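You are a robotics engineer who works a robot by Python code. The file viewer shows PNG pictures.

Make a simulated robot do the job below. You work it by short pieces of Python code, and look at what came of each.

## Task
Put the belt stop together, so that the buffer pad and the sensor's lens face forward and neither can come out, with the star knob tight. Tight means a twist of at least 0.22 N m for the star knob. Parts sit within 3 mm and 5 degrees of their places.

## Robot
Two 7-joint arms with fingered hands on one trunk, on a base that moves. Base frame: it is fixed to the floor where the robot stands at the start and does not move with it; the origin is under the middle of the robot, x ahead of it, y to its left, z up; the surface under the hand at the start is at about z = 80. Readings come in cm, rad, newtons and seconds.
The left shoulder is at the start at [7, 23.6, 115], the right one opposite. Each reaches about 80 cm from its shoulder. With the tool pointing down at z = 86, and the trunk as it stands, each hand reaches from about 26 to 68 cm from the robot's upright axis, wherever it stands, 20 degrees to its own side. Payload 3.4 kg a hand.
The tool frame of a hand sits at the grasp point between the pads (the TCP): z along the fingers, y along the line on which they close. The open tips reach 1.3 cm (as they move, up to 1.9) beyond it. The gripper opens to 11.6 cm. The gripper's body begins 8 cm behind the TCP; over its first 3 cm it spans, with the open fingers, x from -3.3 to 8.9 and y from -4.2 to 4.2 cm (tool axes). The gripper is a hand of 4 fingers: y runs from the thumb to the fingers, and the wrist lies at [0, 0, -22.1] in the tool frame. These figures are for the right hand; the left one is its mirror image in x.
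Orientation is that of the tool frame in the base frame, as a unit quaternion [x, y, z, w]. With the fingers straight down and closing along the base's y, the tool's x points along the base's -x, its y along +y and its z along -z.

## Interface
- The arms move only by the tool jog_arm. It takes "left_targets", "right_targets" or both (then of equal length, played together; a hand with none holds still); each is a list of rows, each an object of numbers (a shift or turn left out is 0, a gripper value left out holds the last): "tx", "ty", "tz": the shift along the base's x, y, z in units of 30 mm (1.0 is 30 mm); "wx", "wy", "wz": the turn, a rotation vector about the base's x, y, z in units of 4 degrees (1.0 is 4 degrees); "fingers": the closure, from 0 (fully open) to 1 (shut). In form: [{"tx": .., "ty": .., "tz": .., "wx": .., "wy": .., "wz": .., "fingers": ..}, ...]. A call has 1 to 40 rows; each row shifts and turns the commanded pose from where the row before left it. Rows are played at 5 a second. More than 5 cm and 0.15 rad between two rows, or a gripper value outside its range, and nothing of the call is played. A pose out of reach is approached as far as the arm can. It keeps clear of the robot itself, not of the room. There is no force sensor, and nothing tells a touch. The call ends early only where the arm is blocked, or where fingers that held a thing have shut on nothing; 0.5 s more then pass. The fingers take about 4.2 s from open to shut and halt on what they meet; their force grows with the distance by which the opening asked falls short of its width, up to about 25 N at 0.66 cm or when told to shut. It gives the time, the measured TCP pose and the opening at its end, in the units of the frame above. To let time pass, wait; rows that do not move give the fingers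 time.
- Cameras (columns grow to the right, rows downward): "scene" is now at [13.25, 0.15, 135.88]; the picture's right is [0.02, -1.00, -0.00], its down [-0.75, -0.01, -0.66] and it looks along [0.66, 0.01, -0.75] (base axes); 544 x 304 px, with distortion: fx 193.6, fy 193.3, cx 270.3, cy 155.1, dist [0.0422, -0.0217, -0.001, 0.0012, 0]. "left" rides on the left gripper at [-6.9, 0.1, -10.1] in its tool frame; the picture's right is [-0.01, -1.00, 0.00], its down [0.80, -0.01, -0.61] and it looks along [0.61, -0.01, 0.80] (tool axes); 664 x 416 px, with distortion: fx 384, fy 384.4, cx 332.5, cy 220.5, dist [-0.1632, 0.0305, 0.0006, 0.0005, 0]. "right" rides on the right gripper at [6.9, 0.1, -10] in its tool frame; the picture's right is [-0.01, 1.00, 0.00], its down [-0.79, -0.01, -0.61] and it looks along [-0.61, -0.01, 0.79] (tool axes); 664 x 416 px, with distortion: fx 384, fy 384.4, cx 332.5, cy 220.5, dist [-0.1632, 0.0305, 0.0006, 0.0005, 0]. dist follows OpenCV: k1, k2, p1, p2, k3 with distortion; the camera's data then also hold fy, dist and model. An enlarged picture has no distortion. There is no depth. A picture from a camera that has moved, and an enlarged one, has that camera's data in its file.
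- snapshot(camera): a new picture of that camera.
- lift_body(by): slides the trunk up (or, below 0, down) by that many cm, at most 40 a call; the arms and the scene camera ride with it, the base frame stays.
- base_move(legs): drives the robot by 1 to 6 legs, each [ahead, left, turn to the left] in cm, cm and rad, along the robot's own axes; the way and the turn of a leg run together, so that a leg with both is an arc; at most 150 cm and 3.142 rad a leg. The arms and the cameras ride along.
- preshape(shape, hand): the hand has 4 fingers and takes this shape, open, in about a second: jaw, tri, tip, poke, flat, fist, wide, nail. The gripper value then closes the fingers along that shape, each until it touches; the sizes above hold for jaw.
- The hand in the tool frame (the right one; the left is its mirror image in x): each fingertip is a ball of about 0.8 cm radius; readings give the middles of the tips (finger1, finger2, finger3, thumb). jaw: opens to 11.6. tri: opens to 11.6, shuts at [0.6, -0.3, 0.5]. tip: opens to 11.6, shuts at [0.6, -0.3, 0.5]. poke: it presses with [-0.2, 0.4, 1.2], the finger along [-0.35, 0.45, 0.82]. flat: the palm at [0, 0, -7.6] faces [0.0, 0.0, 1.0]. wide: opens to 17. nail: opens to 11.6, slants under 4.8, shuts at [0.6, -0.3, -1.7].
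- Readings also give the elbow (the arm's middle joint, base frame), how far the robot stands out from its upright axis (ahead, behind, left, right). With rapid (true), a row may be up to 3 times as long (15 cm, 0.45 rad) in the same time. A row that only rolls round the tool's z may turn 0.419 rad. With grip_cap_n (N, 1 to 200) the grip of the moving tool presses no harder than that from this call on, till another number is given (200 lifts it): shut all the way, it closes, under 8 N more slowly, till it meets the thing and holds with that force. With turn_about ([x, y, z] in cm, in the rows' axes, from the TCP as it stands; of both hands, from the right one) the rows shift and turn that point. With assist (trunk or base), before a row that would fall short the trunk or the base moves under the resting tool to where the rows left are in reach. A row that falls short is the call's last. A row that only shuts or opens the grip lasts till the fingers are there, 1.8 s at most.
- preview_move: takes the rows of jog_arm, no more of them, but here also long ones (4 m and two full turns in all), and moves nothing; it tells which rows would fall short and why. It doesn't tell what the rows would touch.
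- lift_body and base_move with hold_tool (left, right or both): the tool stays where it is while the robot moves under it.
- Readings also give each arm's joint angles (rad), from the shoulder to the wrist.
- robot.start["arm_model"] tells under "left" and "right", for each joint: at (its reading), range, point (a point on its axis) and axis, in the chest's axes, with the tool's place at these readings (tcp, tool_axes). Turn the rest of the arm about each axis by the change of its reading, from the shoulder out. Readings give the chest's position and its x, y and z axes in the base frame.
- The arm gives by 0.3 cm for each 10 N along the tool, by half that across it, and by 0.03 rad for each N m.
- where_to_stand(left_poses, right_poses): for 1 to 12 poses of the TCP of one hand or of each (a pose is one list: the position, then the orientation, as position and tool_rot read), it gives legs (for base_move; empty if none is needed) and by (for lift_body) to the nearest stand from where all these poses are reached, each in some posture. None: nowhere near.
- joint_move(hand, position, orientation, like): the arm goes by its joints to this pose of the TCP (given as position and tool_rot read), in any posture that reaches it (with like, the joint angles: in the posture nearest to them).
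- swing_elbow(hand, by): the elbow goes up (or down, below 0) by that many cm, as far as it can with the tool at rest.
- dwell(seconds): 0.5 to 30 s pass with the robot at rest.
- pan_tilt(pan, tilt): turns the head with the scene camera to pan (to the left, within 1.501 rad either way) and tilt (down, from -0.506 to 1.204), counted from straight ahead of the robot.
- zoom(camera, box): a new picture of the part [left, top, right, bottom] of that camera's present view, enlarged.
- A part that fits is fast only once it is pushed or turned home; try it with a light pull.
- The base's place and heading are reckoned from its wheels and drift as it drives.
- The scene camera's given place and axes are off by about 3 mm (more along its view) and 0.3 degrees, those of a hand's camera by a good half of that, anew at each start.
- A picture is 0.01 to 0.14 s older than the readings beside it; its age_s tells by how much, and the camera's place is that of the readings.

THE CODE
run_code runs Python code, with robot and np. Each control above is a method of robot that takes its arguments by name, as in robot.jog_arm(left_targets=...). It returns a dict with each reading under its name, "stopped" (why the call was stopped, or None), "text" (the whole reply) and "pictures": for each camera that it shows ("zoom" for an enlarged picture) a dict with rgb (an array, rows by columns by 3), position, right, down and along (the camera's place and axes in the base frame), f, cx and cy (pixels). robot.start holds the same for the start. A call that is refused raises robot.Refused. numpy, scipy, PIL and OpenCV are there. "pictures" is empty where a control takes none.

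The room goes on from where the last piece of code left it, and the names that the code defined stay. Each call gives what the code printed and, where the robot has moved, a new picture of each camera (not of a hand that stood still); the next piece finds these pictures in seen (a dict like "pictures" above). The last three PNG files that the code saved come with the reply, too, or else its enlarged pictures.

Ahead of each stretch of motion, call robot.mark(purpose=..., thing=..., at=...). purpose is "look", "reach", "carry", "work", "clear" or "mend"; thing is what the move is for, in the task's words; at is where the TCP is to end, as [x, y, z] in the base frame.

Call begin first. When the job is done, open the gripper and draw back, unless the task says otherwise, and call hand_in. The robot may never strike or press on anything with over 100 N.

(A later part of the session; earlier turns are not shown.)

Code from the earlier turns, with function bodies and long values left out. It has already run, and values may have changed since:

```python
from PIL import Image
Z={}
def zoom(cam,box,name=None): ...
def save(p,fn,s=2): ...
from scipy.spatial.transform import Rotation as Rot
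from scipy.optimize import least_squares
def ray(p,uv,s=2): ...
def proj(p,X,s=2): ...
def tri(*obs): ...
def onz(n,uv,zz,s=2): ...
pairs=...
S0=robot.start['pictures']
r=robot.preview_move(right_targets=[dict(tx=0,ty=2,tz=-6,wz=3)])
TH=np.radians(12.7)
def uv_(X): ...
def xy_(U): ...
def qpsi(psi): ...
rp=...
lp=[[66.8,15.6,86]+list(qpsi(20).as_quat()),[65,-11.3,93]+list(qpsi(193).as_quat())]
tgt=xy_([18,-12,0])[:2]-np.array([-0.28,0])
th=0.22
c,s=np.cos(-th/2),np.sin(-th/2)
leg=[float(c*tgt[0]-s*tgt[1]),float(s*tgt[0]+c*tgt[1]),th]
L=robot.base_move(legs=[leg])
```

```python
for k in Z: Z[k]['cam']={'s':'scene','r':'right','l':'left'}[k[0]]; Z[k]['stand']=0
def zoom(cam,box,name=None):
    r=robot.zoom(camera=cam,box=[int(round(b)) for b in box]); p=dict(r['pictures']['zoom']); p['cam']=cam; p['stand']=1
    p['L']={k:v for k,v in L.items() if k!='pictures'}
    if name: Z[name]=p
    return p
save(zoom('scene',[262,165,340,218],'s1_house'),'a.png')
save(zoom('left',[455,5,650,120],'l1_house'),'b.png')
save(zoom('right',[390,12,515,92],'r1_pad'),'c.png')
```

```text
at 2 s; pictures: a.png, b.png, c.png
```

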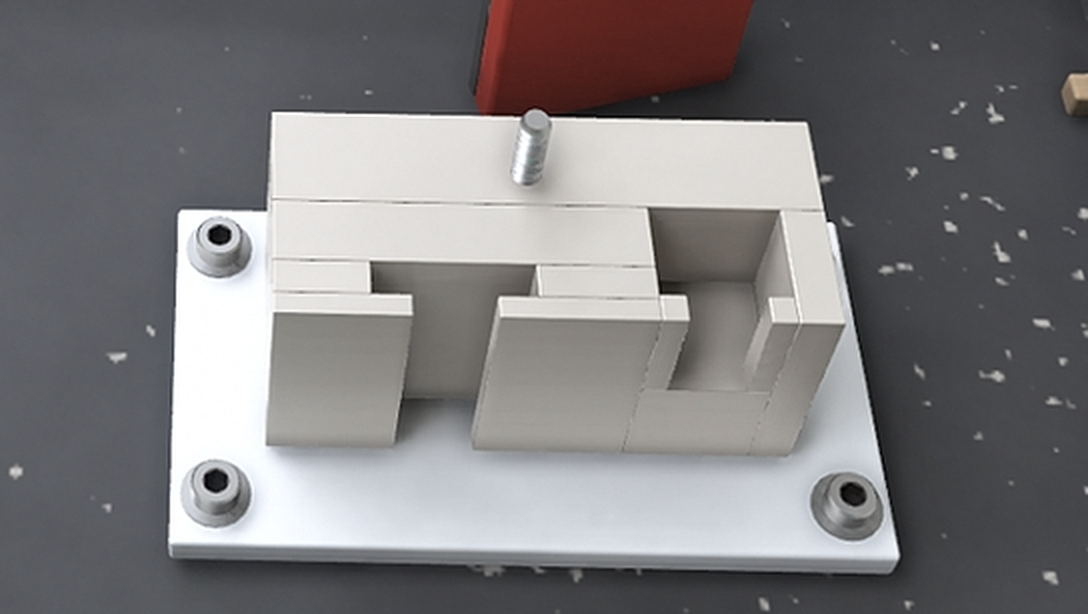

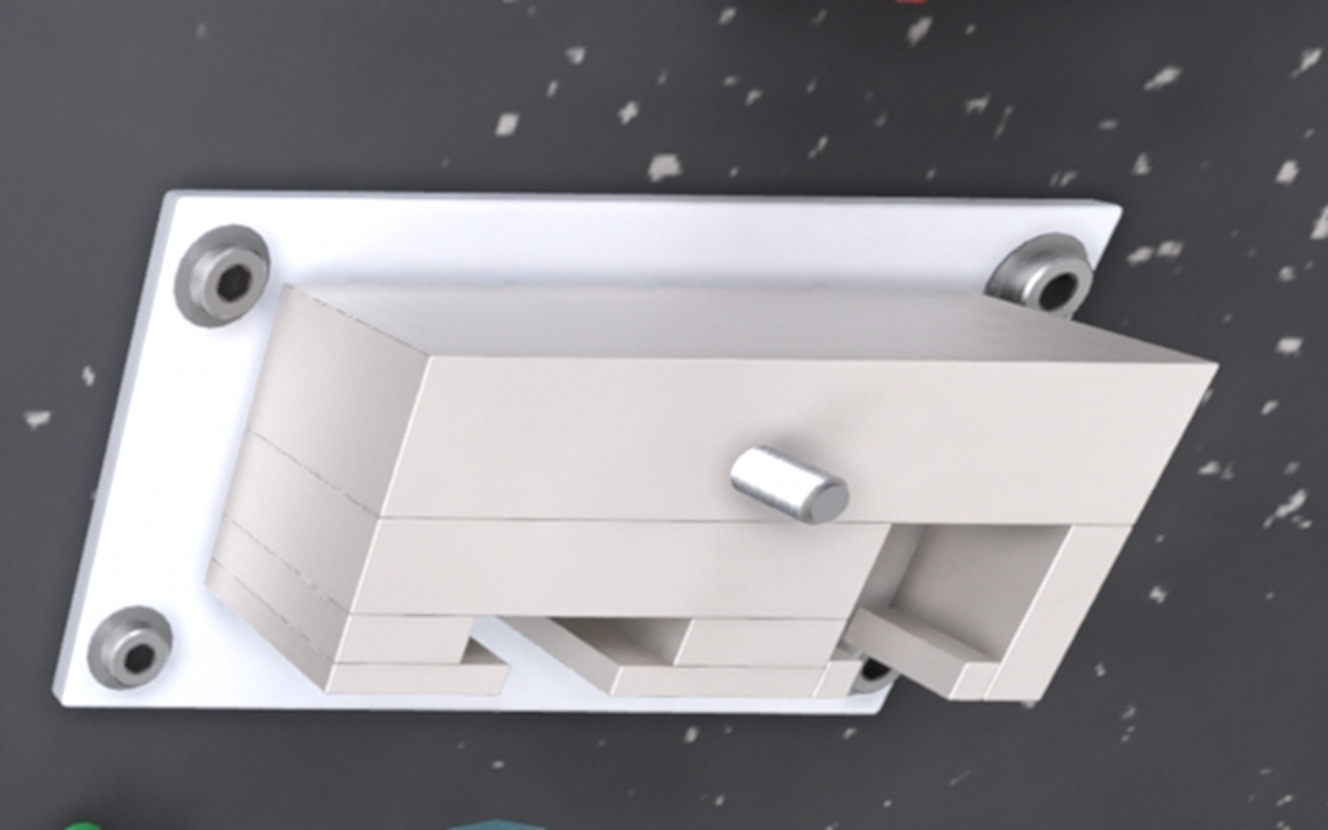

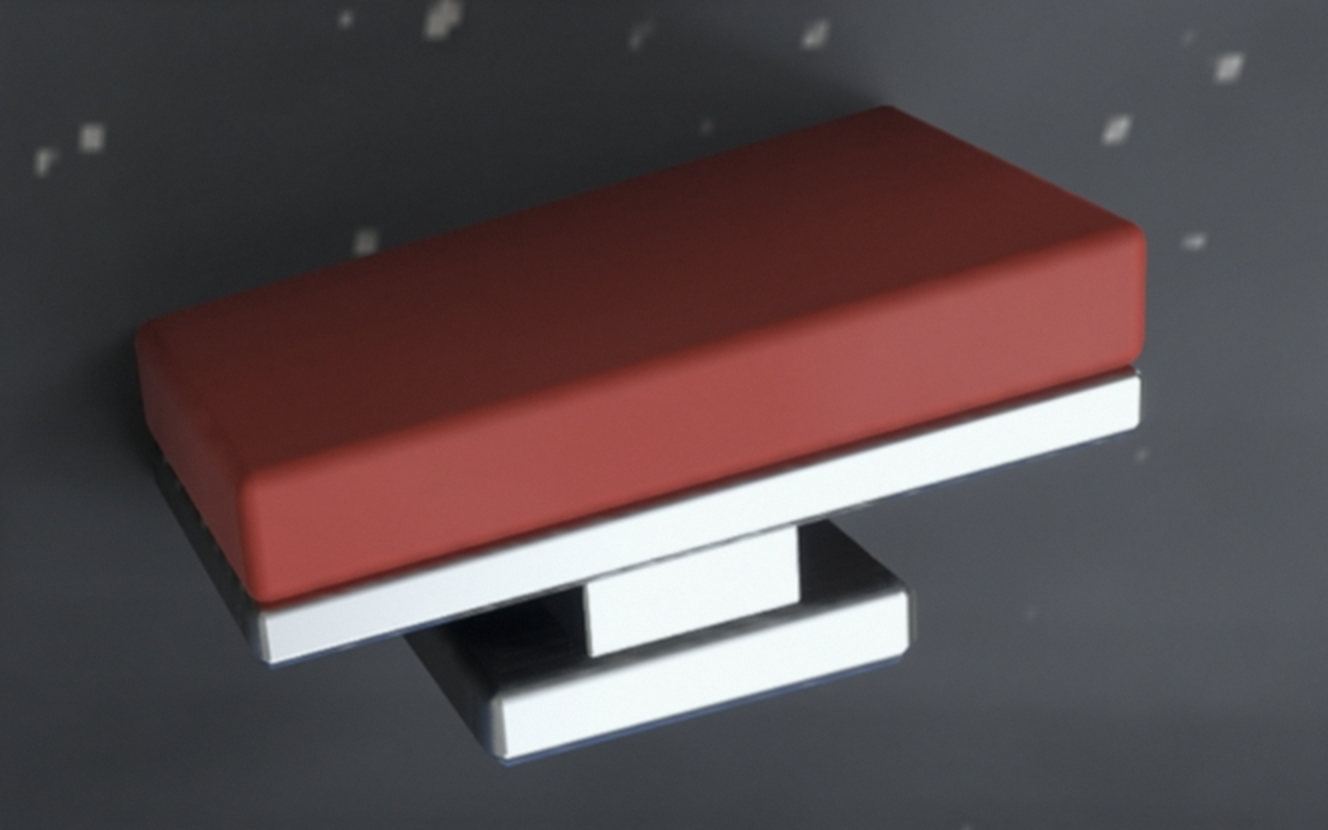

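```python
save(zoom('scene',[282,148,334,180],'s1_pad'),'a.png')
save(zoom('scene',[215,160,260,188],'s1_sensor'),'b.png')
save(zoom('scene',[335,155,390,202],'s1_cover'),'c.png')
```

```text
at 2 s; pictures: a.png, b.png, c.png
```

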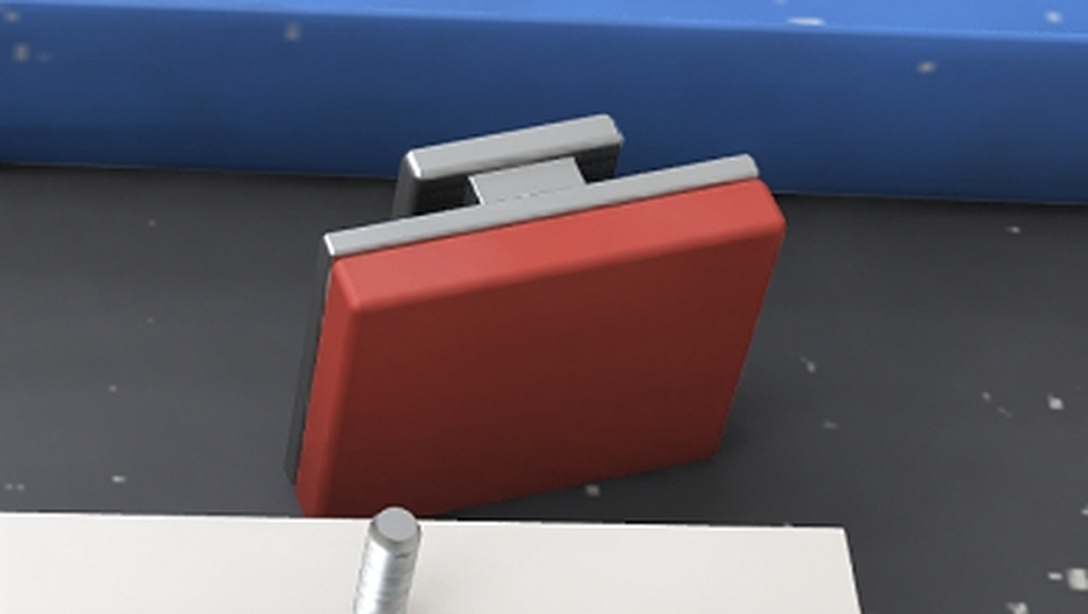

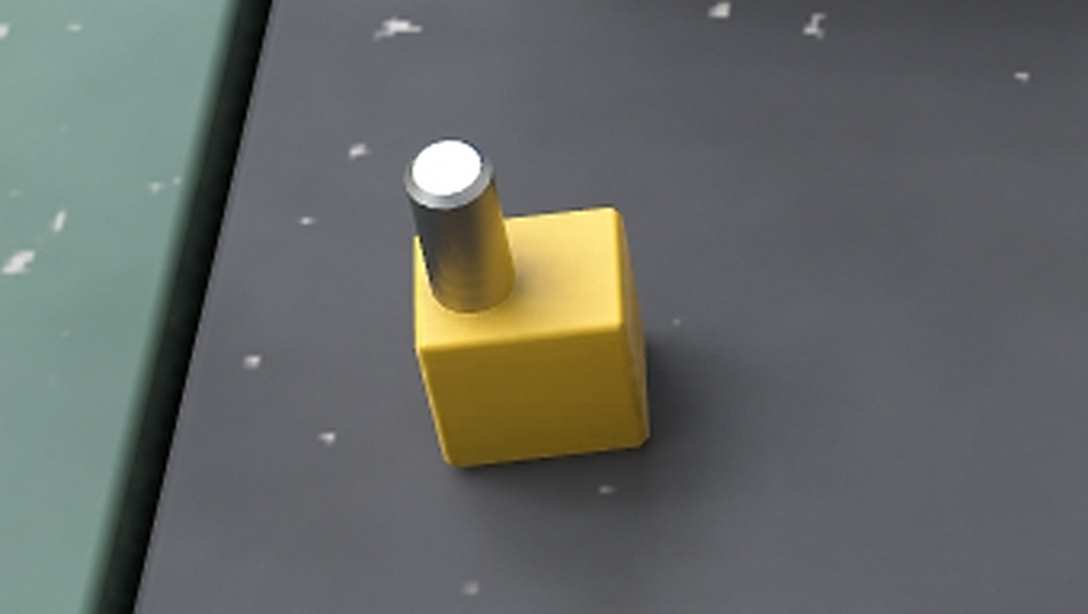

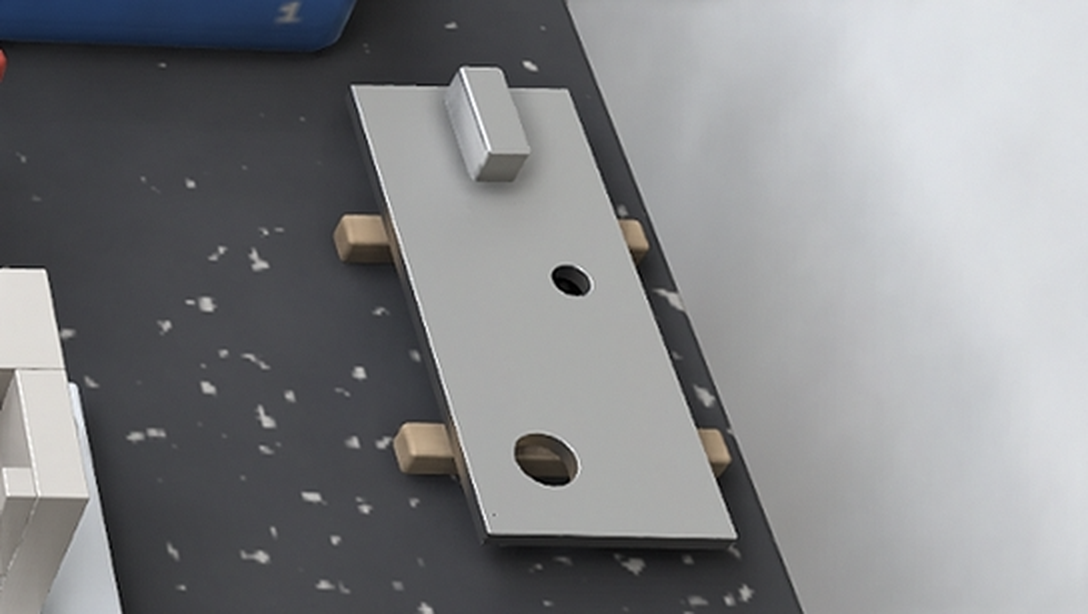

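```python
P0=dict(Hx=63.65,Hy=-13.64,Hz=88.0,Hw=0.222,HD=5.9,HL=13.8,HH=6.8,lip=0.5,sl=1.35,pd=2.95,p0=1.1,p1=4.4,w0=1.75,w1=3.75,sc=9.4,sn=1.07,sw=2.0,sa=4.1,sb=7.36,sh=2.4,ph=3.4,
 Px=76.2,Py=-7.0,Pz=87.0,Pw=0.47,nw=0.95,nd=0.7,
 Cx=69.25,Cy=-24.3,Cz=81.3,Cw=0.22-np.pi/2,CD=6.0,CL=13.8,ba=1.97,bb=2.02,ca=4.18,cb=7.4)
def Rz(w): return np.array([[np.cos(w),-np.sin(w),0],[np.sin(w),np.cos(w),0],[0,0,1]])
def Hloc(P):
    g=type('g',(),P)
    return dict(TFR=(0,0,0),TBR=(g.HD,0,0),TFL=(0,g.HL,0),TBL=(g.HD,g.HL,0),BFR=(0,0,-g.HH),BFL=(0,g.HL,-g.HH),BBL=(g.HD,g.HL,-g.HH),BBR=(g.HD,0,-g.HH),
     lipRT=(0,g.sc-g.sn,0),lipLT=(0,g.sc+g.sn,0),lipRB=(0,g.sc-g.sn,-g.HH),lipLB=(0,g.sc+g.sn,-g.HH),lipRi=(g.lip,g.sc-g.sn,0),lipLi=(g.lip,g.sc+g.sn,0),
     sFR=(g.lip,g.sc-g.sw,0),sFL=(g.lip,g.sc+g.sw,0),sBR=(g.sl,g.sc-g.sw,0),sBL=(g.sl,g.sc+g.sw,0),
     pBL=(g.pd,g.p1,0),pBR=(g.pd,g.p0,0),pFL=(g.lip,g.p1,0),pFR=(g.lip,g.p0,0),pBRb=(g.pd,g.p0,-g.ph),pBLb=(g.pd,g.p1,-g.ph),
     wL=(0,g.w1,0),wR=(0,g.w0,0),wLi=(g.lip,g.w1,0),wRi=(g.lip,g.w0,0),wRb=(0,g.w0,-g.ph),wLb=(0,g.w1,-g.ph),mL=(g.pd,g.HL,0),mR=(g.pd,0,0),stud=(g.sa,g.sb,g.sh))
def Ploc(P):
    g=type('g',(),P)
    return dict(neckR=(0,-g.nw,0),neckL=(0,g.nw,0),neckR2=(g.nd,-g.nw,0),neckL2=(g.nd,g.nw,0))
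def Cloc(P):
    g=type('g',(),P)
    return dict(covNL=(0,0,0),covNR=(g.CD,0,0),covFL=(0,g.CL,0),covFR=(g.CD,g.CL,0),covbig=(g.ba,g.bb,0),covsmall=(g.ca,g.cb,0))
def W(P,o,x): return np.array([P[o+'x'],P[o+'y'],P[o+'z']])+np.array(x,float)@Rz(P[o+'w']).T
def model(P):
    out={}
    for o,f in (('H',Hloc),('P',Ploc),('C',Cloc)):
        d=f(P); X=W(P,o,list(d.values()))
        out.update(zip(d,X))
    return out
OBS=[]
def add(n,s=2,**k):
    for a,b in k.items(): OBS.append((n,a,b,s))
for k,v in pairs.items():
    if k in('speck1','speck3','padTR','TtopR','TtopL'): continue
    for o in v: OBS.append((o[0],k,o[1],o[2] if len(o)>2 else 2))
add('s_house',TBL=(333,216),TFL=(369,336),lipLT=(472,324),boltBL=(296,347))
add('r_house2',wL=(587,381),wR=(431,413),wLi=(588,429),wRi=(433,459),sFR=(871,368),sBR=(870,427),lipRi=(951,351),mR=(315,639),wRb=(375,295),pBLb=(571,455),boltBR=(176,590))
add('s1_house',TBL=(272,112),TBR=(807,122),TFR=(845,324),TFL=(274,312),BFL=(266,445),BFR=(790,456),lipLT=(412,315),lipRT=(499,317),lipLB=(394,447),lipRB=(472,449),lipLi=(411,295),lipRi=(498,297),sBL=(369,261),sBR=(535,265),pBL=(648,208),pBR=(779,210),wL=(689,321),wR=(773,323),wLi=(685,296),wRi=(768,298),pBRb=(753,282),stud=(536,120),boltFL=(214,480),boltFR=(853,494),boltBL=(218,234))
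add('l1_house',TBL=(429,355),TBR=(1219,364),TFR=(1038,701),TFL=(326,691),BFL=(205,582),BBL=(286,284),lipLT=(499,694),lipRT=(610,695),sBL=(473,616),sBR=(693,619),sFL=(460,663),sFR=(675,665),pBL=(891,523),pBR=(1073,525),mL=(379,517),mR=(1133,525),wR=(948,699),stud=(829,503),boltFL=(139,657),boltBL=(233,283),boltBR=(1058,292))
add('r1_pad',neckR=(585,584),neckL=(797,525),neckR2=(591,657),neckL2=(800,600),spA=(366,241),spB=(92,138),spC=(1117,130),spD=(1194,241))
add('s1_pad',neckR=(585,183),neckL=(480,205),neckR2=(574,156),neckL2=(470,177),stud=(396,524),spA=(593,490),spB=(789,526))
OBS[:]=[o for o in OBS if o[1] not in('spC','spD','spB')]
add('s1_sensor',plug=(446,167),senTFR=(623,326),senTFL=(417,349),senTBR=(618,207),speck4=(606,490))
add('s1_cover',covNL=(487,535),covNR=(737,539),covFL=(351,85),covFR=(569,89),covbig=(547,459),covsmall=(571,280))
def vkey(p): return (p['cam'],)+tuple(np.round(p['position'],2))
CAL={}
def corr(p,cal=None,view=True):
    cal=cal or CAL
    R=np.stack([p['right'],p['down'],p['along']],1); c=np.array(p['position'],float)
    m=cal[p['cam']]; c=c+R@m[:3]; R=R@Rot.from_rotvec(m[3:]).as_matrix()
    if view and vkey(p) in cal:
        m=cal[vkey(p)]; c=c+m[:3]; R=Rot.from_rotvec(m[3:]).as_matrix()@R
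    if p['stand']==0:
        m=cal['odo']; c=Rz(m[2])@c+[m[0],m[1],0]; R=Rz(m[2])@R
    q=dict(p); q.update(position=c,right=R[:,0],down=R[:,1],along=R[:,2]); return q
def C(n,view=True): return corr(Z[n],view=view)
def ba(verbose=True):
    global P,FREE,CAL
    names=list(P0); m0=model(P0)
    fr={}
    for k in {o[1] for o in OBS}-set(m0):
        ob=[(o[0],o[2],o[3]) for o in OBS if o[1]==k]
        if len({vkey(Z[o[0]]) for o in ob})>1: fr[k]=tri(*ob)[0]
    obs=[o for o in OBS if o[1] in m0 or o[1] in fr]
    views=sorted({vkey(Z[o[0]]) for o in obs})
    blocks=[('scene',[.3,.3,.45,.005,.005,.005]),('left',[.17,.17,.25,.003,.003,.003]),('right',[.17,.17,.25,.003,.003,.003]),('odo',[1,1,.02])]+[(v,[.03]*3+[.001]*3) for v in views]
    sig=np.concatenate([b[1] for b in blocks])
    x0=np.concatenate([[P0[k] for k in names],np.ravel(list(fr.values())),np.zeros(len(sig))])
    byim={}
    for o in obs: byim.setdefault((o[0],o[3]),[]).append(o)
    def un(x):
        P=dict(zip(names,x)); i=len(names); F={}
        for k in fr: F[k]=x[i:i+3]; i+=3
        cal={}; e=x[i:]*sig; j=0
        for k,s in blocks: cal[k]=e[j:j+len(s)]; j+=len(s)
        return P,F,cal
    def res(x):
        P,F,cal=un(x); M=model(P); M.update(F); r=[]
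        for (n,s),ol in byim.items():
            r.append(((proj(corr(Z[n],cal),np.array([M[o[1]] for o in ol]),s)-np.array([o[2] for o in ol]))/s/max(0.6,Z[n]['f']/2000)).ravel())
        r.append(x[-len(sig):]); return np.concatenate(r)
    so=least_squares(res,x0,loss='soft_l1',f_scale=2)
    P,FREE,CAL=un(so.x)
    r=so.fun[:-len(sig)].reshape(-1,2); ol=[o for l in byim.values() for o in l]
    print('rms',np.sqrt((r**2).mean()),[(o[0],o[1],e.round(1)) for o,e in zip(ol,r) if np.abs(e).max()>2.5])
    if verbose:
        print({k:round(float(v),3) for k,v in P.items()})
        print({k:v.round(2) for k,v in FREE.items() if not k.startswith('sp')})
        for k,v in CAL.items(): print(k,v[:3],v[3:]*1000)
    cov=np.linalg.pinv(so.jac.T@so.jac); print('sd H',np.sqrt(np.diag(cov))[:4])
ba(); print({k:v for k,v in FREE.items() if k.startswith('sp')})
def inP(o,X): return (X-W(P,o,(0,0,0)))@Rz(P[o+'w'])
for n,uv in dict(rubFR=(238,478),rubFL=(1146,226),plBR=(266,668),plBL=(1142,429),plFR=(258,610),plFL=(1140,367),TfR=(492,695),TfL=(914,583),TbR=(498,768),TbL=(915,656)).items(): print(n,inP('P',onz(C('r1_pad'),uv,P['Pz'])))
```

```text
rms 0.7306042124377533 [('s_house', 'TFL', array([1. , 2.7])), ('r_house2', 'wLi', array([ 0.1, -4.1])), ('r_house2', 'wRi', array([ 0.2, -4.1]))]
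{'Hx': 64.288, 'Hy': -13.662, 'Hz': 88.002, 'Hw': 0.218, 'HD': 5.943, 'HL': 13.89, 'HH': 6.877, 'lip': 0.624, 'sl': 1.479, 'pd': 3.229, 'p0': 1.099, 'p1': 4.431, 'w0': 1.758, 'w1': 3.769, 'sc': 9.433, 'sn': 1.076, 'sw': 2.067, 'sa': 4.165, 'sb': 7.433, 'sh': 2.384, 'ph': 3.481, 'Px': 76.962, 'Py': -6.904, 'Pz': 86.74, 'Pw': 0.479, 'nw': 0.96, 'nd': 0.668, 'Cx': 69.723, 'Cy': -24.233, 'Cz': 81.515, 'Cw': -1.355, 'CD': 5.948, 'CL': 13.966, 'ba': 1.996, 'bb': 2.098, 'ca': 4.162, 'cb': 7.514}
{'senTFL': array([66.25, 16.27, 83.38]), 'boltFL': array([59.65,  0.89, 81.82]), 'boltBR': array([ 70.49, -13.64,  81.82]), 'plug': array([67.6 , 15.91, 86.26]), 'boltFR': array([ 63.19, -15.25,  81.85]), 'knob': array([53.85, -0.5 , 82.77]), 'senBFR': array([67.35, 13.4 , 80.21]), 'boltBL': array([66.9 ,  2.54, 81.9 ]), 'senTBR': array([69.44, 14.26, 83.41]), 'senTFR': array([67.32, 13.4 , 83.44]), 'senBFL': array([66.29, 16.32, 80.07])}
scene [ 0.001 -0.051 -0.223] [ 2.072 -2.52  -1.808]
left [ 0.034  0.056 -0.155] [-2.119 -4.044 -0.99 ]
right [ 0.036 -0.067  0.251] [-1.454 -0.453 -0.539]
odo [ 0.396 -0.229  0.003] []
('left', np.float64(69.96), np.float64(21.25), np.float64(126.12)) [ 0.    -0.001  0.003] [ 0.305  0.302 -0.142]
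('right', np.float64(47.05), np.float64(-21.56), np.float64(118.62)) [ 0.005 -0.006 -0.005] [-0.362 -0.339 -0.113]
('right', np.float64(71.24), np.float64(-18.78), np.float64(118.6)) [-0.007  0.006  0.002] [0.236 0.236 0.13 ]
('scene', np.float64(13.25), np.float64(0.15), np.float64(135.88)) [-0.005  0.006  0.002] [0.209 0.127 0.22 ]
('scene', np.float64(33.53), np.float64(-4.92), np.float64(135.87)) [ 0.006 -0.005 -0.001] [-0.13  -0.243 -0.101]
sd H [0.147 0.146 0.253 0.002]
{'spA': array([75.915, -9.068, 80.079]), 'speck4': array([66.499, 13.81 , 80.044]), 'speck2': array([53.439,  2.511, 80.062])}
rubFR [-1.779 -3.92   0.   ]
rubFL [-1.716  4.002  0.   ]
plBR [-0.042 -3.91   0.   ]
plBL [-0.016  3.994  0.   ]
plFR [-0.583 -3.908  0.   ]
plFL [-0.555  3.969  0.   ]
TfR [ 0.774 -1.888  0.   ]
TfL [0.799 1.98  0.   ]
TbR [ 1.476 -1.901  0.   ]
TbL [1.475 1.973 0.   ]
at 2 s; pictures: none, as the robot has not moved
```

```python
robot.mark(purpose='reach',thing='buffer pad',at=[76,-7.4,86.2])
L=robot.preshape(shape='tip',hand='right'); print(L['text'])
save(robot.snapshot(camera='right')['pictures']['right'],'a.png')
save(zoom('scene',[320,30,430,125]),'b.png')
```

```text
t: 3.1
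left_position: [62.93, 19.74, 116.21]
left_tool_rot: [-0.109, 0.994, 0.0, -0.001]
left_grip_width: 11.6
left_shape: jaw
left_fingertips: [[-1.94, 6.55, 0.51], [1.87, 6.66, 0.48], [1.9, -6.61, 0.45], [-1.9, -6.61, 0.46]]
left_joint angles: [1.976, 0.641, -1.393, 1.461, -1.267, 2.011, -0.651]
left_elbow: [40.44, 35.03, 124.96]
right_position: [77.78, -17.27, 108.48]
right_tool_rot: [-0.11, 0.994, 0.0, 0.0]
right_grip_width: 11.56
right_shape: tip
right_fingertips: [[1.87, 6.56, 0.52], [-1.86, 6.63, 0.54], [-1.93, -6.54, 0.51], [1.9, -6.61, 0.52]]
right_joint angles: [1.649, 0.614, -1.175, 1.318, -1.621, 2.012, 2.274]
right_elbow: [58.59, -37.54, 117.98]
trunk travel left (down, up): [-65.7, 28.3]
robot x, y, heading: [20.49, -8.05, 0.216]
stands out: [59.0, 26.3, 44.7, 44.7]
chest position: [20.77, -7.83, 114.98]
chest axes: [[0.9761, 0.2171, -0.0031], [-0.2171, 0.9761, 0.0001], [0.0031, 0.0006, 1.0]]
head pan, tilt: [0.019, 0.85]
at 3 s; pictures: scene, a.png, b.png
```

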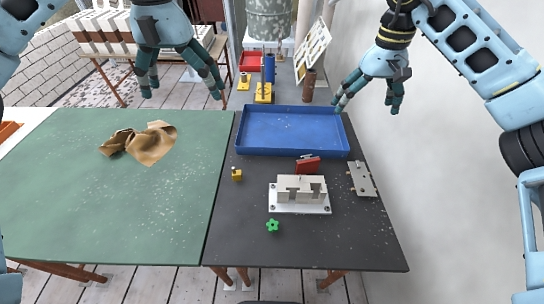

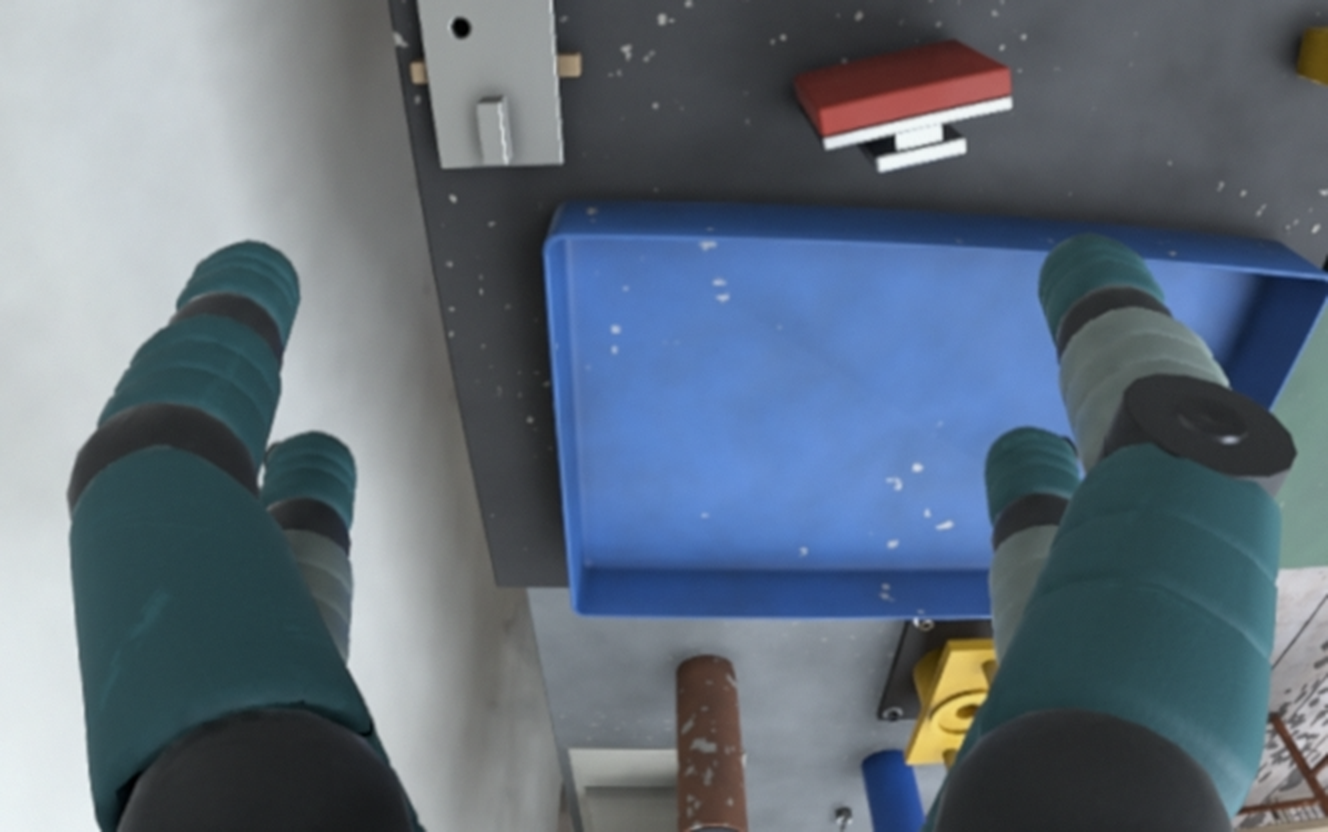

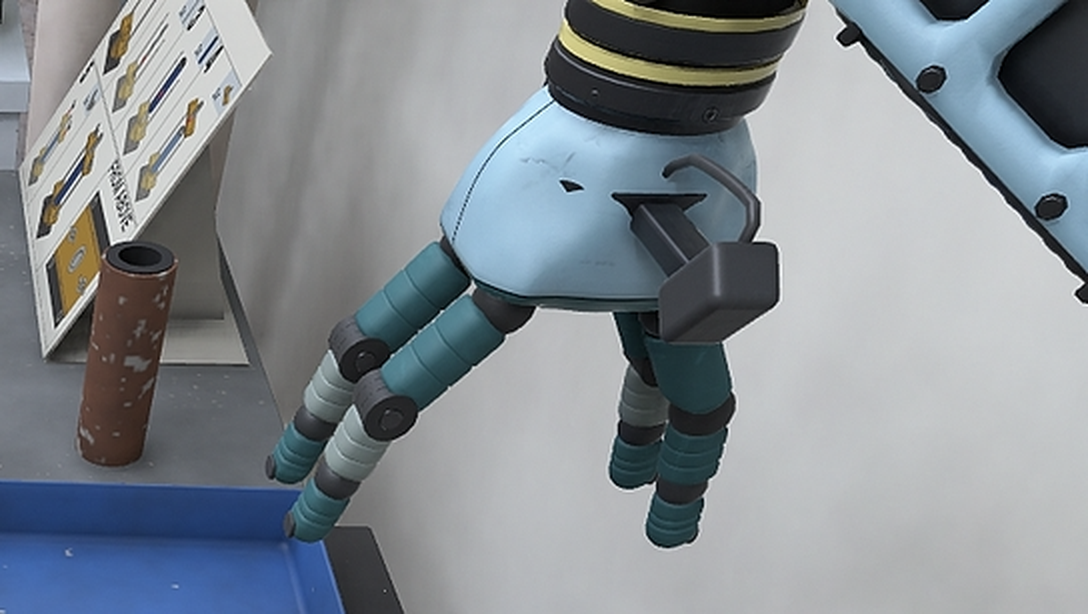

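```python
def pose(h,LL=None):
    LL=LL or L
    return np.array(LL[h+'_position'],float),Rot.from_quat(LL[h+'_tool_rot'])
def yawtilt(R):
    e=(R*Rot.from_quat([0,1,0,0]).inv()); M=e.as_matrix()
    psi=np.degrees(np.arctan2(M[1,0]-M[0,1],M[0,0]+M[1,1]))
    t=(e*Rot.from_euler('z',-psi,degrees=True)).as_rotvec(degrees=True)
    return psi,t[:2]
CMD={}
def sync(h,f=None,near=None):
    p,R=pose(h); psi,t=yawtilt(R)
    if near is None: near=CMD[h][3] if h in CMD else 0
    psi+=360*round((near-psi)/360)
    CMD[h]=np.r_[p,psi,t,(CMD[h][6] if h in CMD else 0) if f is None else f]
sync('left');sync('right')
def Rof(s): return Rot.from_rotvec([s[4],s[5],0],degrees=True)*qpsi(s[3])
def plan(h,wps):
    s=CMD[h].copy(); out=[s]
    for w in wps:
        e=s.copy()
        if 'p' in w: e[:3]=w['p']
        if 'd' in w: e[:3]+=w['d']
        if 'psi' in w: e[3]=w['psi']
        if 'tilt' in w: e[4:6]=w['tilt']
        if 'f' in w: e[6]=w['f']
        dist=np.linalg.norm(e[:3]-s[:3]); ang=np.linalg.norm(e[3:6]-s[3:6])
        n=max(w.get('n',1),int(np.ceil(dist/w.get('v',3.0)-1e-6)),int(np.ceil(ang/w.get('w',8.4)-1e-6)))
        for i in range(1,n+1): out.append(s+(e-s)*i/n)
        s=e
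    return out
def rows(st):
    R=[]
    for a,b in zip(st[:-1],st[1:]):
        d=(b[:3]-a[:3])/3; w=(Rof(b)*Rof(a).inv()).as_rotvec(degrees=True)/4
        R.append(dict(zip(['tx','ty','tz','wx','wy','wz','fingers'],map(float,np.r_[d,w,np.clip(b[6],0,1)]))))
    return R
def tips(h,LL=None):
    LL=LL or L; p,R=pose(h,LL); return p+R.apply(LL[h+'_fingertips'])
def rep(h):
    p,R=pose(h); psi,t=yawtilt(R)
    print(h,'t',L['t'],'pos',p,'psi %.2f'%psi,'tilt',t,'cmd',CMD[h],'\n  grip',L[h+'_grip_width'],'tips',L[h+'_fingertips'],'\n  q',L[h+'_joint angles'],'elbow uv',uv_(L[h+'_elbow']),'chest',L['chest position'])
def go(left=None,right=None,prev=False,quiet=False,**kw):
    global L
    st={h:(w if isinstance(w[0],np.ndarray) else plan(h,w)) for h,w in(('left',left),('right',right)) if w}
    n=max(len(s) for s in st.values())
    for h in st: st[h]=st[h]+[st[h][-1]]*(n-len(st[h]))
    a={h+'_targets':rows(s) for h,s in st.items()}
    if prev: t=robot.preview_move(**a)['text']; print(n-1,'rows',t); return 'every row is in reach' in t
    L=robot.jog_arm(**a,**kw)
    for h in st: CMD[h]=st[h][-1].copy()
    if L['stopped']: print('STOPPED',L['stopped']); print(L['text'])
    else:
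        ex=[k for k in L if k not in robot.start]
        if ex: print({k:L[k] for k in ex})
    if not quiet:
        for h in st: rep(h)
    return not L['stopped']
def mark(pu,th,at): robot.mark(purpose=pu,thing=th,at=[round(float(a),1) for a in at])
psiP=180+np.degrees(P['Pw'])
tg=W(P,'P',(-2.65,0,4.5)); print(tg)
wp=[dict(p=tg,psi=psiP,tilt=(0,0),f=0.17)]
if go(right=wp,prev=True):
    mark('reach','buffer pad',tg); go(right=wp)
```

```text
[74.61  -8.125 91.24 ]
24 rows every row is in reach
right fingertips at the last pose, as now bent (base frame): [[79.3, -13.2, 90.8], [75.9, -14.9, 90.8], [69.8, -3.2, 90.8], [73.2, -1.5, 90.8]]
{"right joints allow a turn about the tool's z of": [3.84, -2.094]}
right t 9.5 pos [74.71 -8.13 91.3 ] psi -152.46 tilt [ 0.193 -0.307] cmd [ 74.61   -8.125  91.24  207.432   0.      0.      0.17 ] 
  grip 9.64 tips [[1.91, 5.61, 0.45], [-1.87, 5.57, 0.51], [-1.95, -5.7, 0.5], [1.85, -5.6, 0.54]] 
  q [1.506, 0.524, -1.524, 1.464, -1.634, 1.574, -0.894] elbow uv [ 50.194 -46.779 113.65 ] chest [20.78, -7.8, 114.98]
at 10 s; pictures: scene, right
```

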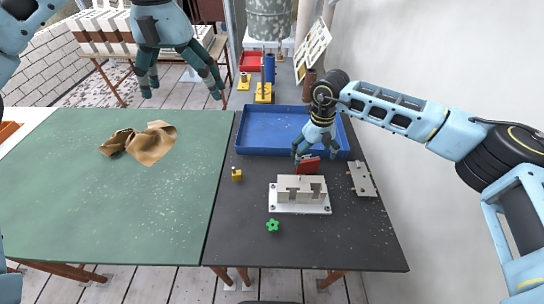

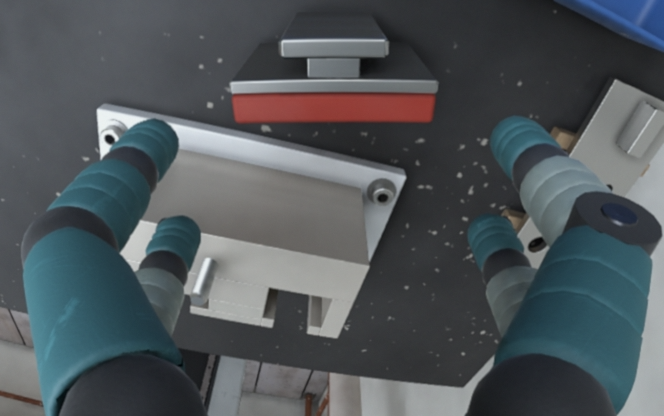

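```python
from PIL import ImageDraw
def show(n,fn,pts=None,s=2,view=True,lines=None):
    p=Z[n]; im=Image.fromarray(p['rgb']).resize((p['rgb'].shape[1]*s,p['rgb'].shape[0]*s),Image.LANCZOS); d=ImageDraw.Draw(im); q=corr(p,view=view)
    if pts is not None:
        if not isinstance(pts,dict): pts={str(i):x for i,x in enumerate(pts)}
        for k,X in pts.items():
            u,v=proj(q,X,s)[0]; d.ellipse([u-2,v-2,u+2,v+2],outline=(255,0,255)); d.text((u+4,v+2),k,fill=(255,0,255))
    for l in lines or []:
        d.line([tuple(x) for x in proj(q,np.array(l),s)],fill=(255,0,255),width=1)
    im.save(fn)
zoom('right',[215,0,455,135],'r2_pad'); show('r2_pad','a.png')
zoom('right',[170,160,420,345],'r2_house'); show('r2_house','b.png')
zoom('scene',[262,145,340,218],'s2_house'); show('s2_house','c.png',pts=tips('right'))
```

```text
at 10 s; pictures: a.png, b.png, c.png
```

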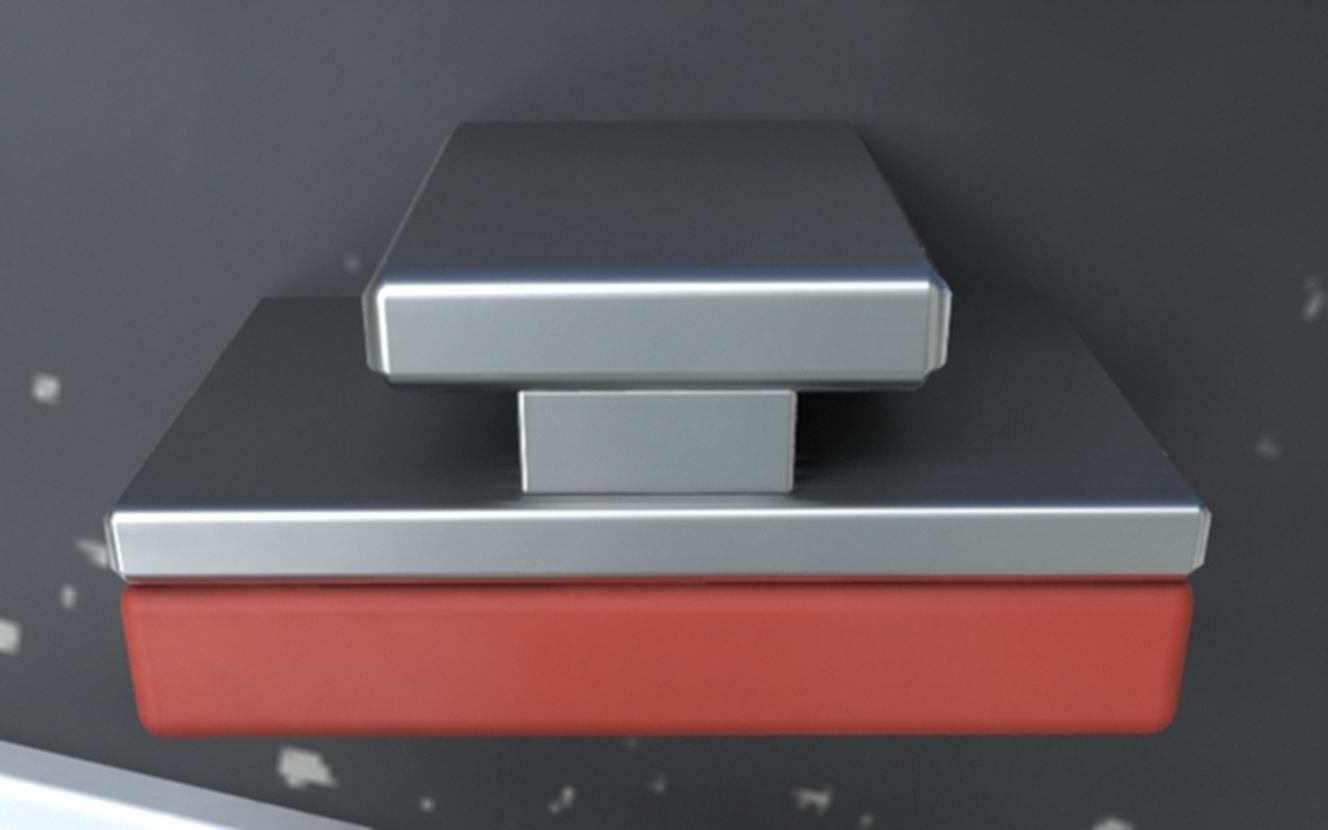

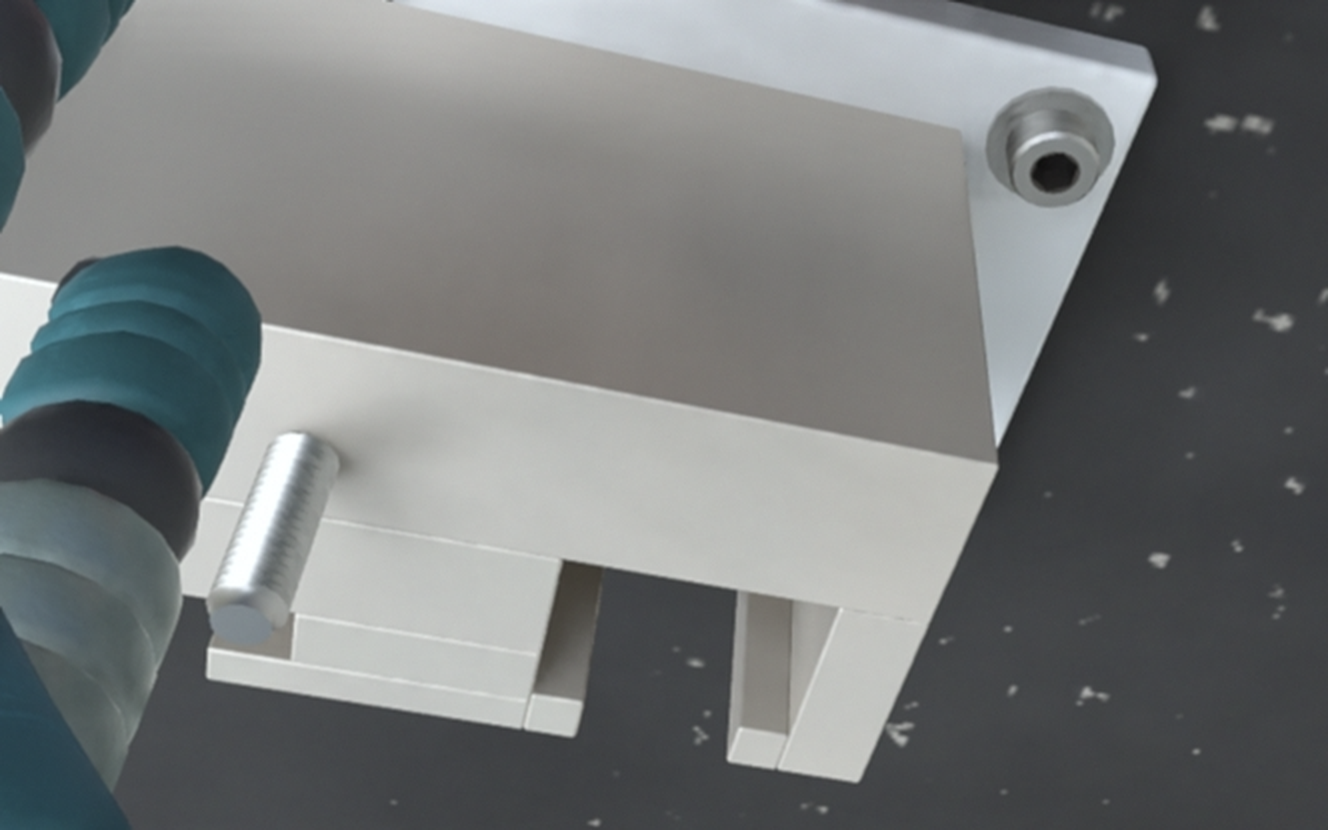

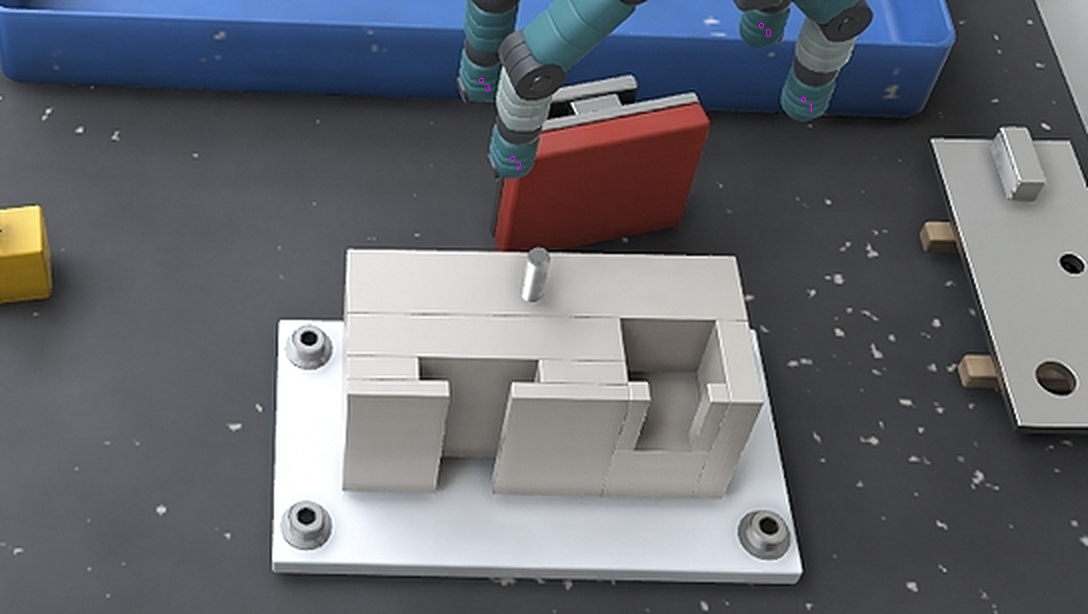

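```python
P0['plip']=0.7
_H=Hloc
def Hloc(P):
    d=_H(P)
    for k in('pFL','pFR','wLi','wRi'): d[k]=(P['plip'],)+d[k][1:]
    return d
add('r2_pad',neckR=(794,492),neckL=(522,492),neckR2=(797,391),neckL2=(518,391))
add('r2_house',TBR=(998,464),TFR=(859,782),BBR=(961,129),boltBR=(1054,172),pBL=(562,559),pBR=(839,608),wR=(728,762),wRi=(738,727),wL=(574,737),wLi=(582,701),pFL=(531,694),pFR=(789,735),lipRT=(207,679),lipRi=(208,647),sFR=(292,659),sBR=(295,614),stud=(241,625))
add('s2_house',TBL=(347,249),TBR=(736,256),TFR=(763,403),TFL=(349,394),BFL=(343,490),BFR=(723,498),lipLT=(449,396),lipRT=(512,397),sBL=(418,357),sBR=(538,360),pBL=(620,318),pBR=(715,320),stud=(539,255),boltFL=(306,516),boltFR=(768,526),boltBL=(309,338),covbig=(1056,378),covsmall=(1072,264),covFL=(931,139))
ba()
for n,uv in dict(rubFR=(1176,735),rubFL=(142,738),plBL=(108,497),plBR=(1212,495),plFL=(120,582),plFR=(1196,580),TbL=(364,272),TbR=(952,270),TfL=(371,388),TfR=(945,388)).items(): print(n,inP('P',onz(C('r2_pad'),uv,P['Pz'])))
for n,uv in dict(TbL=(455,122),TbR=(853,121),plL=(260,297),plR=(1050,295)).items(): print(n,inP('P',onz(C('r2_pad'),uv,FREE['spA'][2])))
print(inP('P',tips('right')))
```

```text
rms 0.5972495654010764 [('s_house', 'TFL', array([1. , 2.9]))]
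{'Hx': 64.336, 'Hy': -13.683, 'Hz': 88.123, 'Hw': 0.217, 'HD': 5.934, 'HL': 13.847, 'HH': 6.846, 'lip': 0.598, 'sl': 1.476, 'pd': 3.221, 'p0': 1.102, 'p1': 4.417, 'w0': 1.753, 'w1': 3.761, 'sc': 9.402, 'sn': 1.073, 'sw': 2.06, 'sa': 4.147, 'sb': 7.414, 'sh': 2.39, 'ph': 3.459, 'Px': 76.934, 'Py': -6.976, 'Pz': 86.923, 'Pw': 0.476, 'nw': 0.961, 'nd': 0.674, 'Cx': 69.731, 'Cy': -24.212, 'Cz': 81.698, 'Cw': -1.356, 'CD': 5.925, 'CL': 13.91, 'ba': 1.988, 'bb': 2.094, 'ca': 4.145, 'cb': 7.482, 'plip': 0.707}
{'senTFL': array([66.29, 16.14, 83.56]), 'boltFL': array([59.73,  0.83, 81.96]), 'boltBR': array([ 70.51, -13.65,  81.99]), 'plug': array([67.63, 15.77, 86.42]), 'boltFR': array([ 63.25, -15.26,  81.98]), 'knob': array([53.94, -0.55, 82.91]), 'senBFR': array([67.39, 13.27, 80.4 ]), 'boltBL': array([66.96,  2.46, 82.04]), 'senTBR': array([69.47, 14.12, 83.59]), 'senTFR': array([67.35, 13.28, 83.61]), 'senBFL': array([66.33, 16.18, 80.26])}
scene [ 0.048 -0.12  -0.094] [ 2.421 -1.741 -1.565]
left [ 0.167  0.038 -0.173] [-2.06  -4.439 -0.236]
right [-0.012 -0.056  0.258] [-1.739  0.921 -0.835]
odo [ 0.49  -0.161  0.002] []
('left', np.float64(69.96), np.float64(21.25), np.float64(126.12)) [ 0.002 -0.004  0.003] [ 0.275  0.289 -0.223]
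('right', np.float64(47.05), np.float64(-21.56), np.float64(118.62)) [ 0.008 -0.004  0.003] [-0.655 -0.501 -0.558]
('right', np.float64(71.24), np.float64(-18.78), np.float64(118.6)) [-0.009  0.005  0.003] [0.272 0.32  0.104]
('right', np.float64(80.75), np.float64(-4.96), np.float64(101.52)) [-0.002  0.002 -0.01 ] [-0.259 -0.191  0.591]
('scene', np.float64(13.25), np.float64(0.15), np.float64(135.88)) [-0.008  0.004 -0.003] [0.215 0.209 0.516]
('scene', np.float64(33.41), np.float64(-4.89), np.float64(135.88)) [-0.     0.     0.005] [-0.042 -0.18  -0.252]
('scene', np.float64(33.53), np.float64(-4.92), np.float64(135.87)) [ 0.009 -0.003 -0.001] [-0.088 -0.16  -0.158]
sd H [0.047 0.039 0.173 0.002]
rubFR [-1.821 -3.975  0.   ]
rubFL [-1.83   3.948  0.   ]
plBL [-0.031  3.905  0.   ]
plBR [-0.03  -3.944  0.   ]
plFL [-0.635  3.919  0.   ]
plFR [-0.634 -3.931  0.   ]
TbL [1.426 1.954 0.   ]
TbR [ 1.432 -1.961  0.   ]
TfL [0.697 1.971 0.   ]
TfR [ 0.691 -1.981  0.   ]
TbL [ 1.418  1.867 -6.651]
TbR [ 1.42  -1.855 -6.651]
plL [-0.084  3.874 -6.651]
plR [-0.078 -3.88  -6.651]
[[-0.566 -5.607  3.936]
 [-4.346 -5.585  3.852]
 [-4.48   5.684  3.868]
 [-0.679  5.602  3.852]]
at 10 s; pictures: none, as the robot has not moved
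```

```python
t=inP('P',tips('right')); mid=(t[0]+t[3])/2
d=Rz(P['Pw'])@(np.array([-1.1,0,-1.15])-mid); print(d)
mark('reach','buffer pad',CMD['right'][:3]+d)
go(right=[dict(d=d*[1,1,0.55],n=2),dict(d=d*[0,0,0.45],n=2)])
t=inP('P',tips('right')); print(t); mid=(t[0]+t[3])/2
if abs(mid[0]+1.1)<0.17 and abs(mid[1])<0.2:
    go(right=[dict(f=0.30,n=3),dict(f=0.40,n=4),dict(n=1)],grip_cap_n=25)
    print(inP('P',tips('right')))
zoom('right',[130,0,540,256],'r3_pad'); show('r3_pad','a.png',pts={k:v for k,v in model(P).items() if 'neck' in k})
zoom('scene',[272,140,340,190],'s3_pad'); show('s3_pad','b.png')
```

```text
[-0.425 -0.217 -5.044]
{"right joints allow a turn about the tool's z of": [3.84, -2.094]}
right t 11.0 pos [74.17 -8.4  86.14] psi -152.46 tilt [ 0.055 -0.223] cmd [ 74.185  -8.341  86.197 207.432   0.      0.      0.17 ] 
  grip 9.64 tips [[1.91, 5.61, 0.45], [-1.87, 5.57, 0.51], [-1.95, -5.7, 0.5], [1.85, -5.6, 0.54]] 
  q [1.445, 0.527, -1.595, 1.464, -1.676, 1.468, -0.89] elbow uv [ 50.277 -47.321 111.67 ] chest [20.77, -7.8, 115.01]
[[-1.171 -5.6   -1.22 ]
 [-4.951 -5.578 -1.295]
 [-5.084  5.691 -1.296]
 [-1.284  5.609 -1.321]]
{"right joints allow a turn about the tool's z of": [3.84, -2.094]}
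right t 13.7 pos [74.17 -8.35 86.19] psi -152.46 tilt [ 0.055 -0.223] cmd [ 74.185  -8.341  86.197 207.432   0.      0.      0.4  ] 
  grip 6.99 tips [[1.88, 4.67, 0.47], [-1.92, 3.36, 0.53], [-1.92, -3.52, 0.42], [1.87, -4.84, 0.45]] 
  q [1.445, 0.525, -1.595, 1.464, -1.676, 1.468, -0.888] elbow uv [ 50.073 -47.316 111.76 ] chest [20.78, -7.79, 115.01]
[[-1.182 -4.616 -1.191]
 [-4.988 -3.324 -1.267]
 [-5.022  3.556 -1.164]
 [-1.238  4.894 -1.18 ]]
at 14 s; pictures: scene, right, a.png, b.png
```

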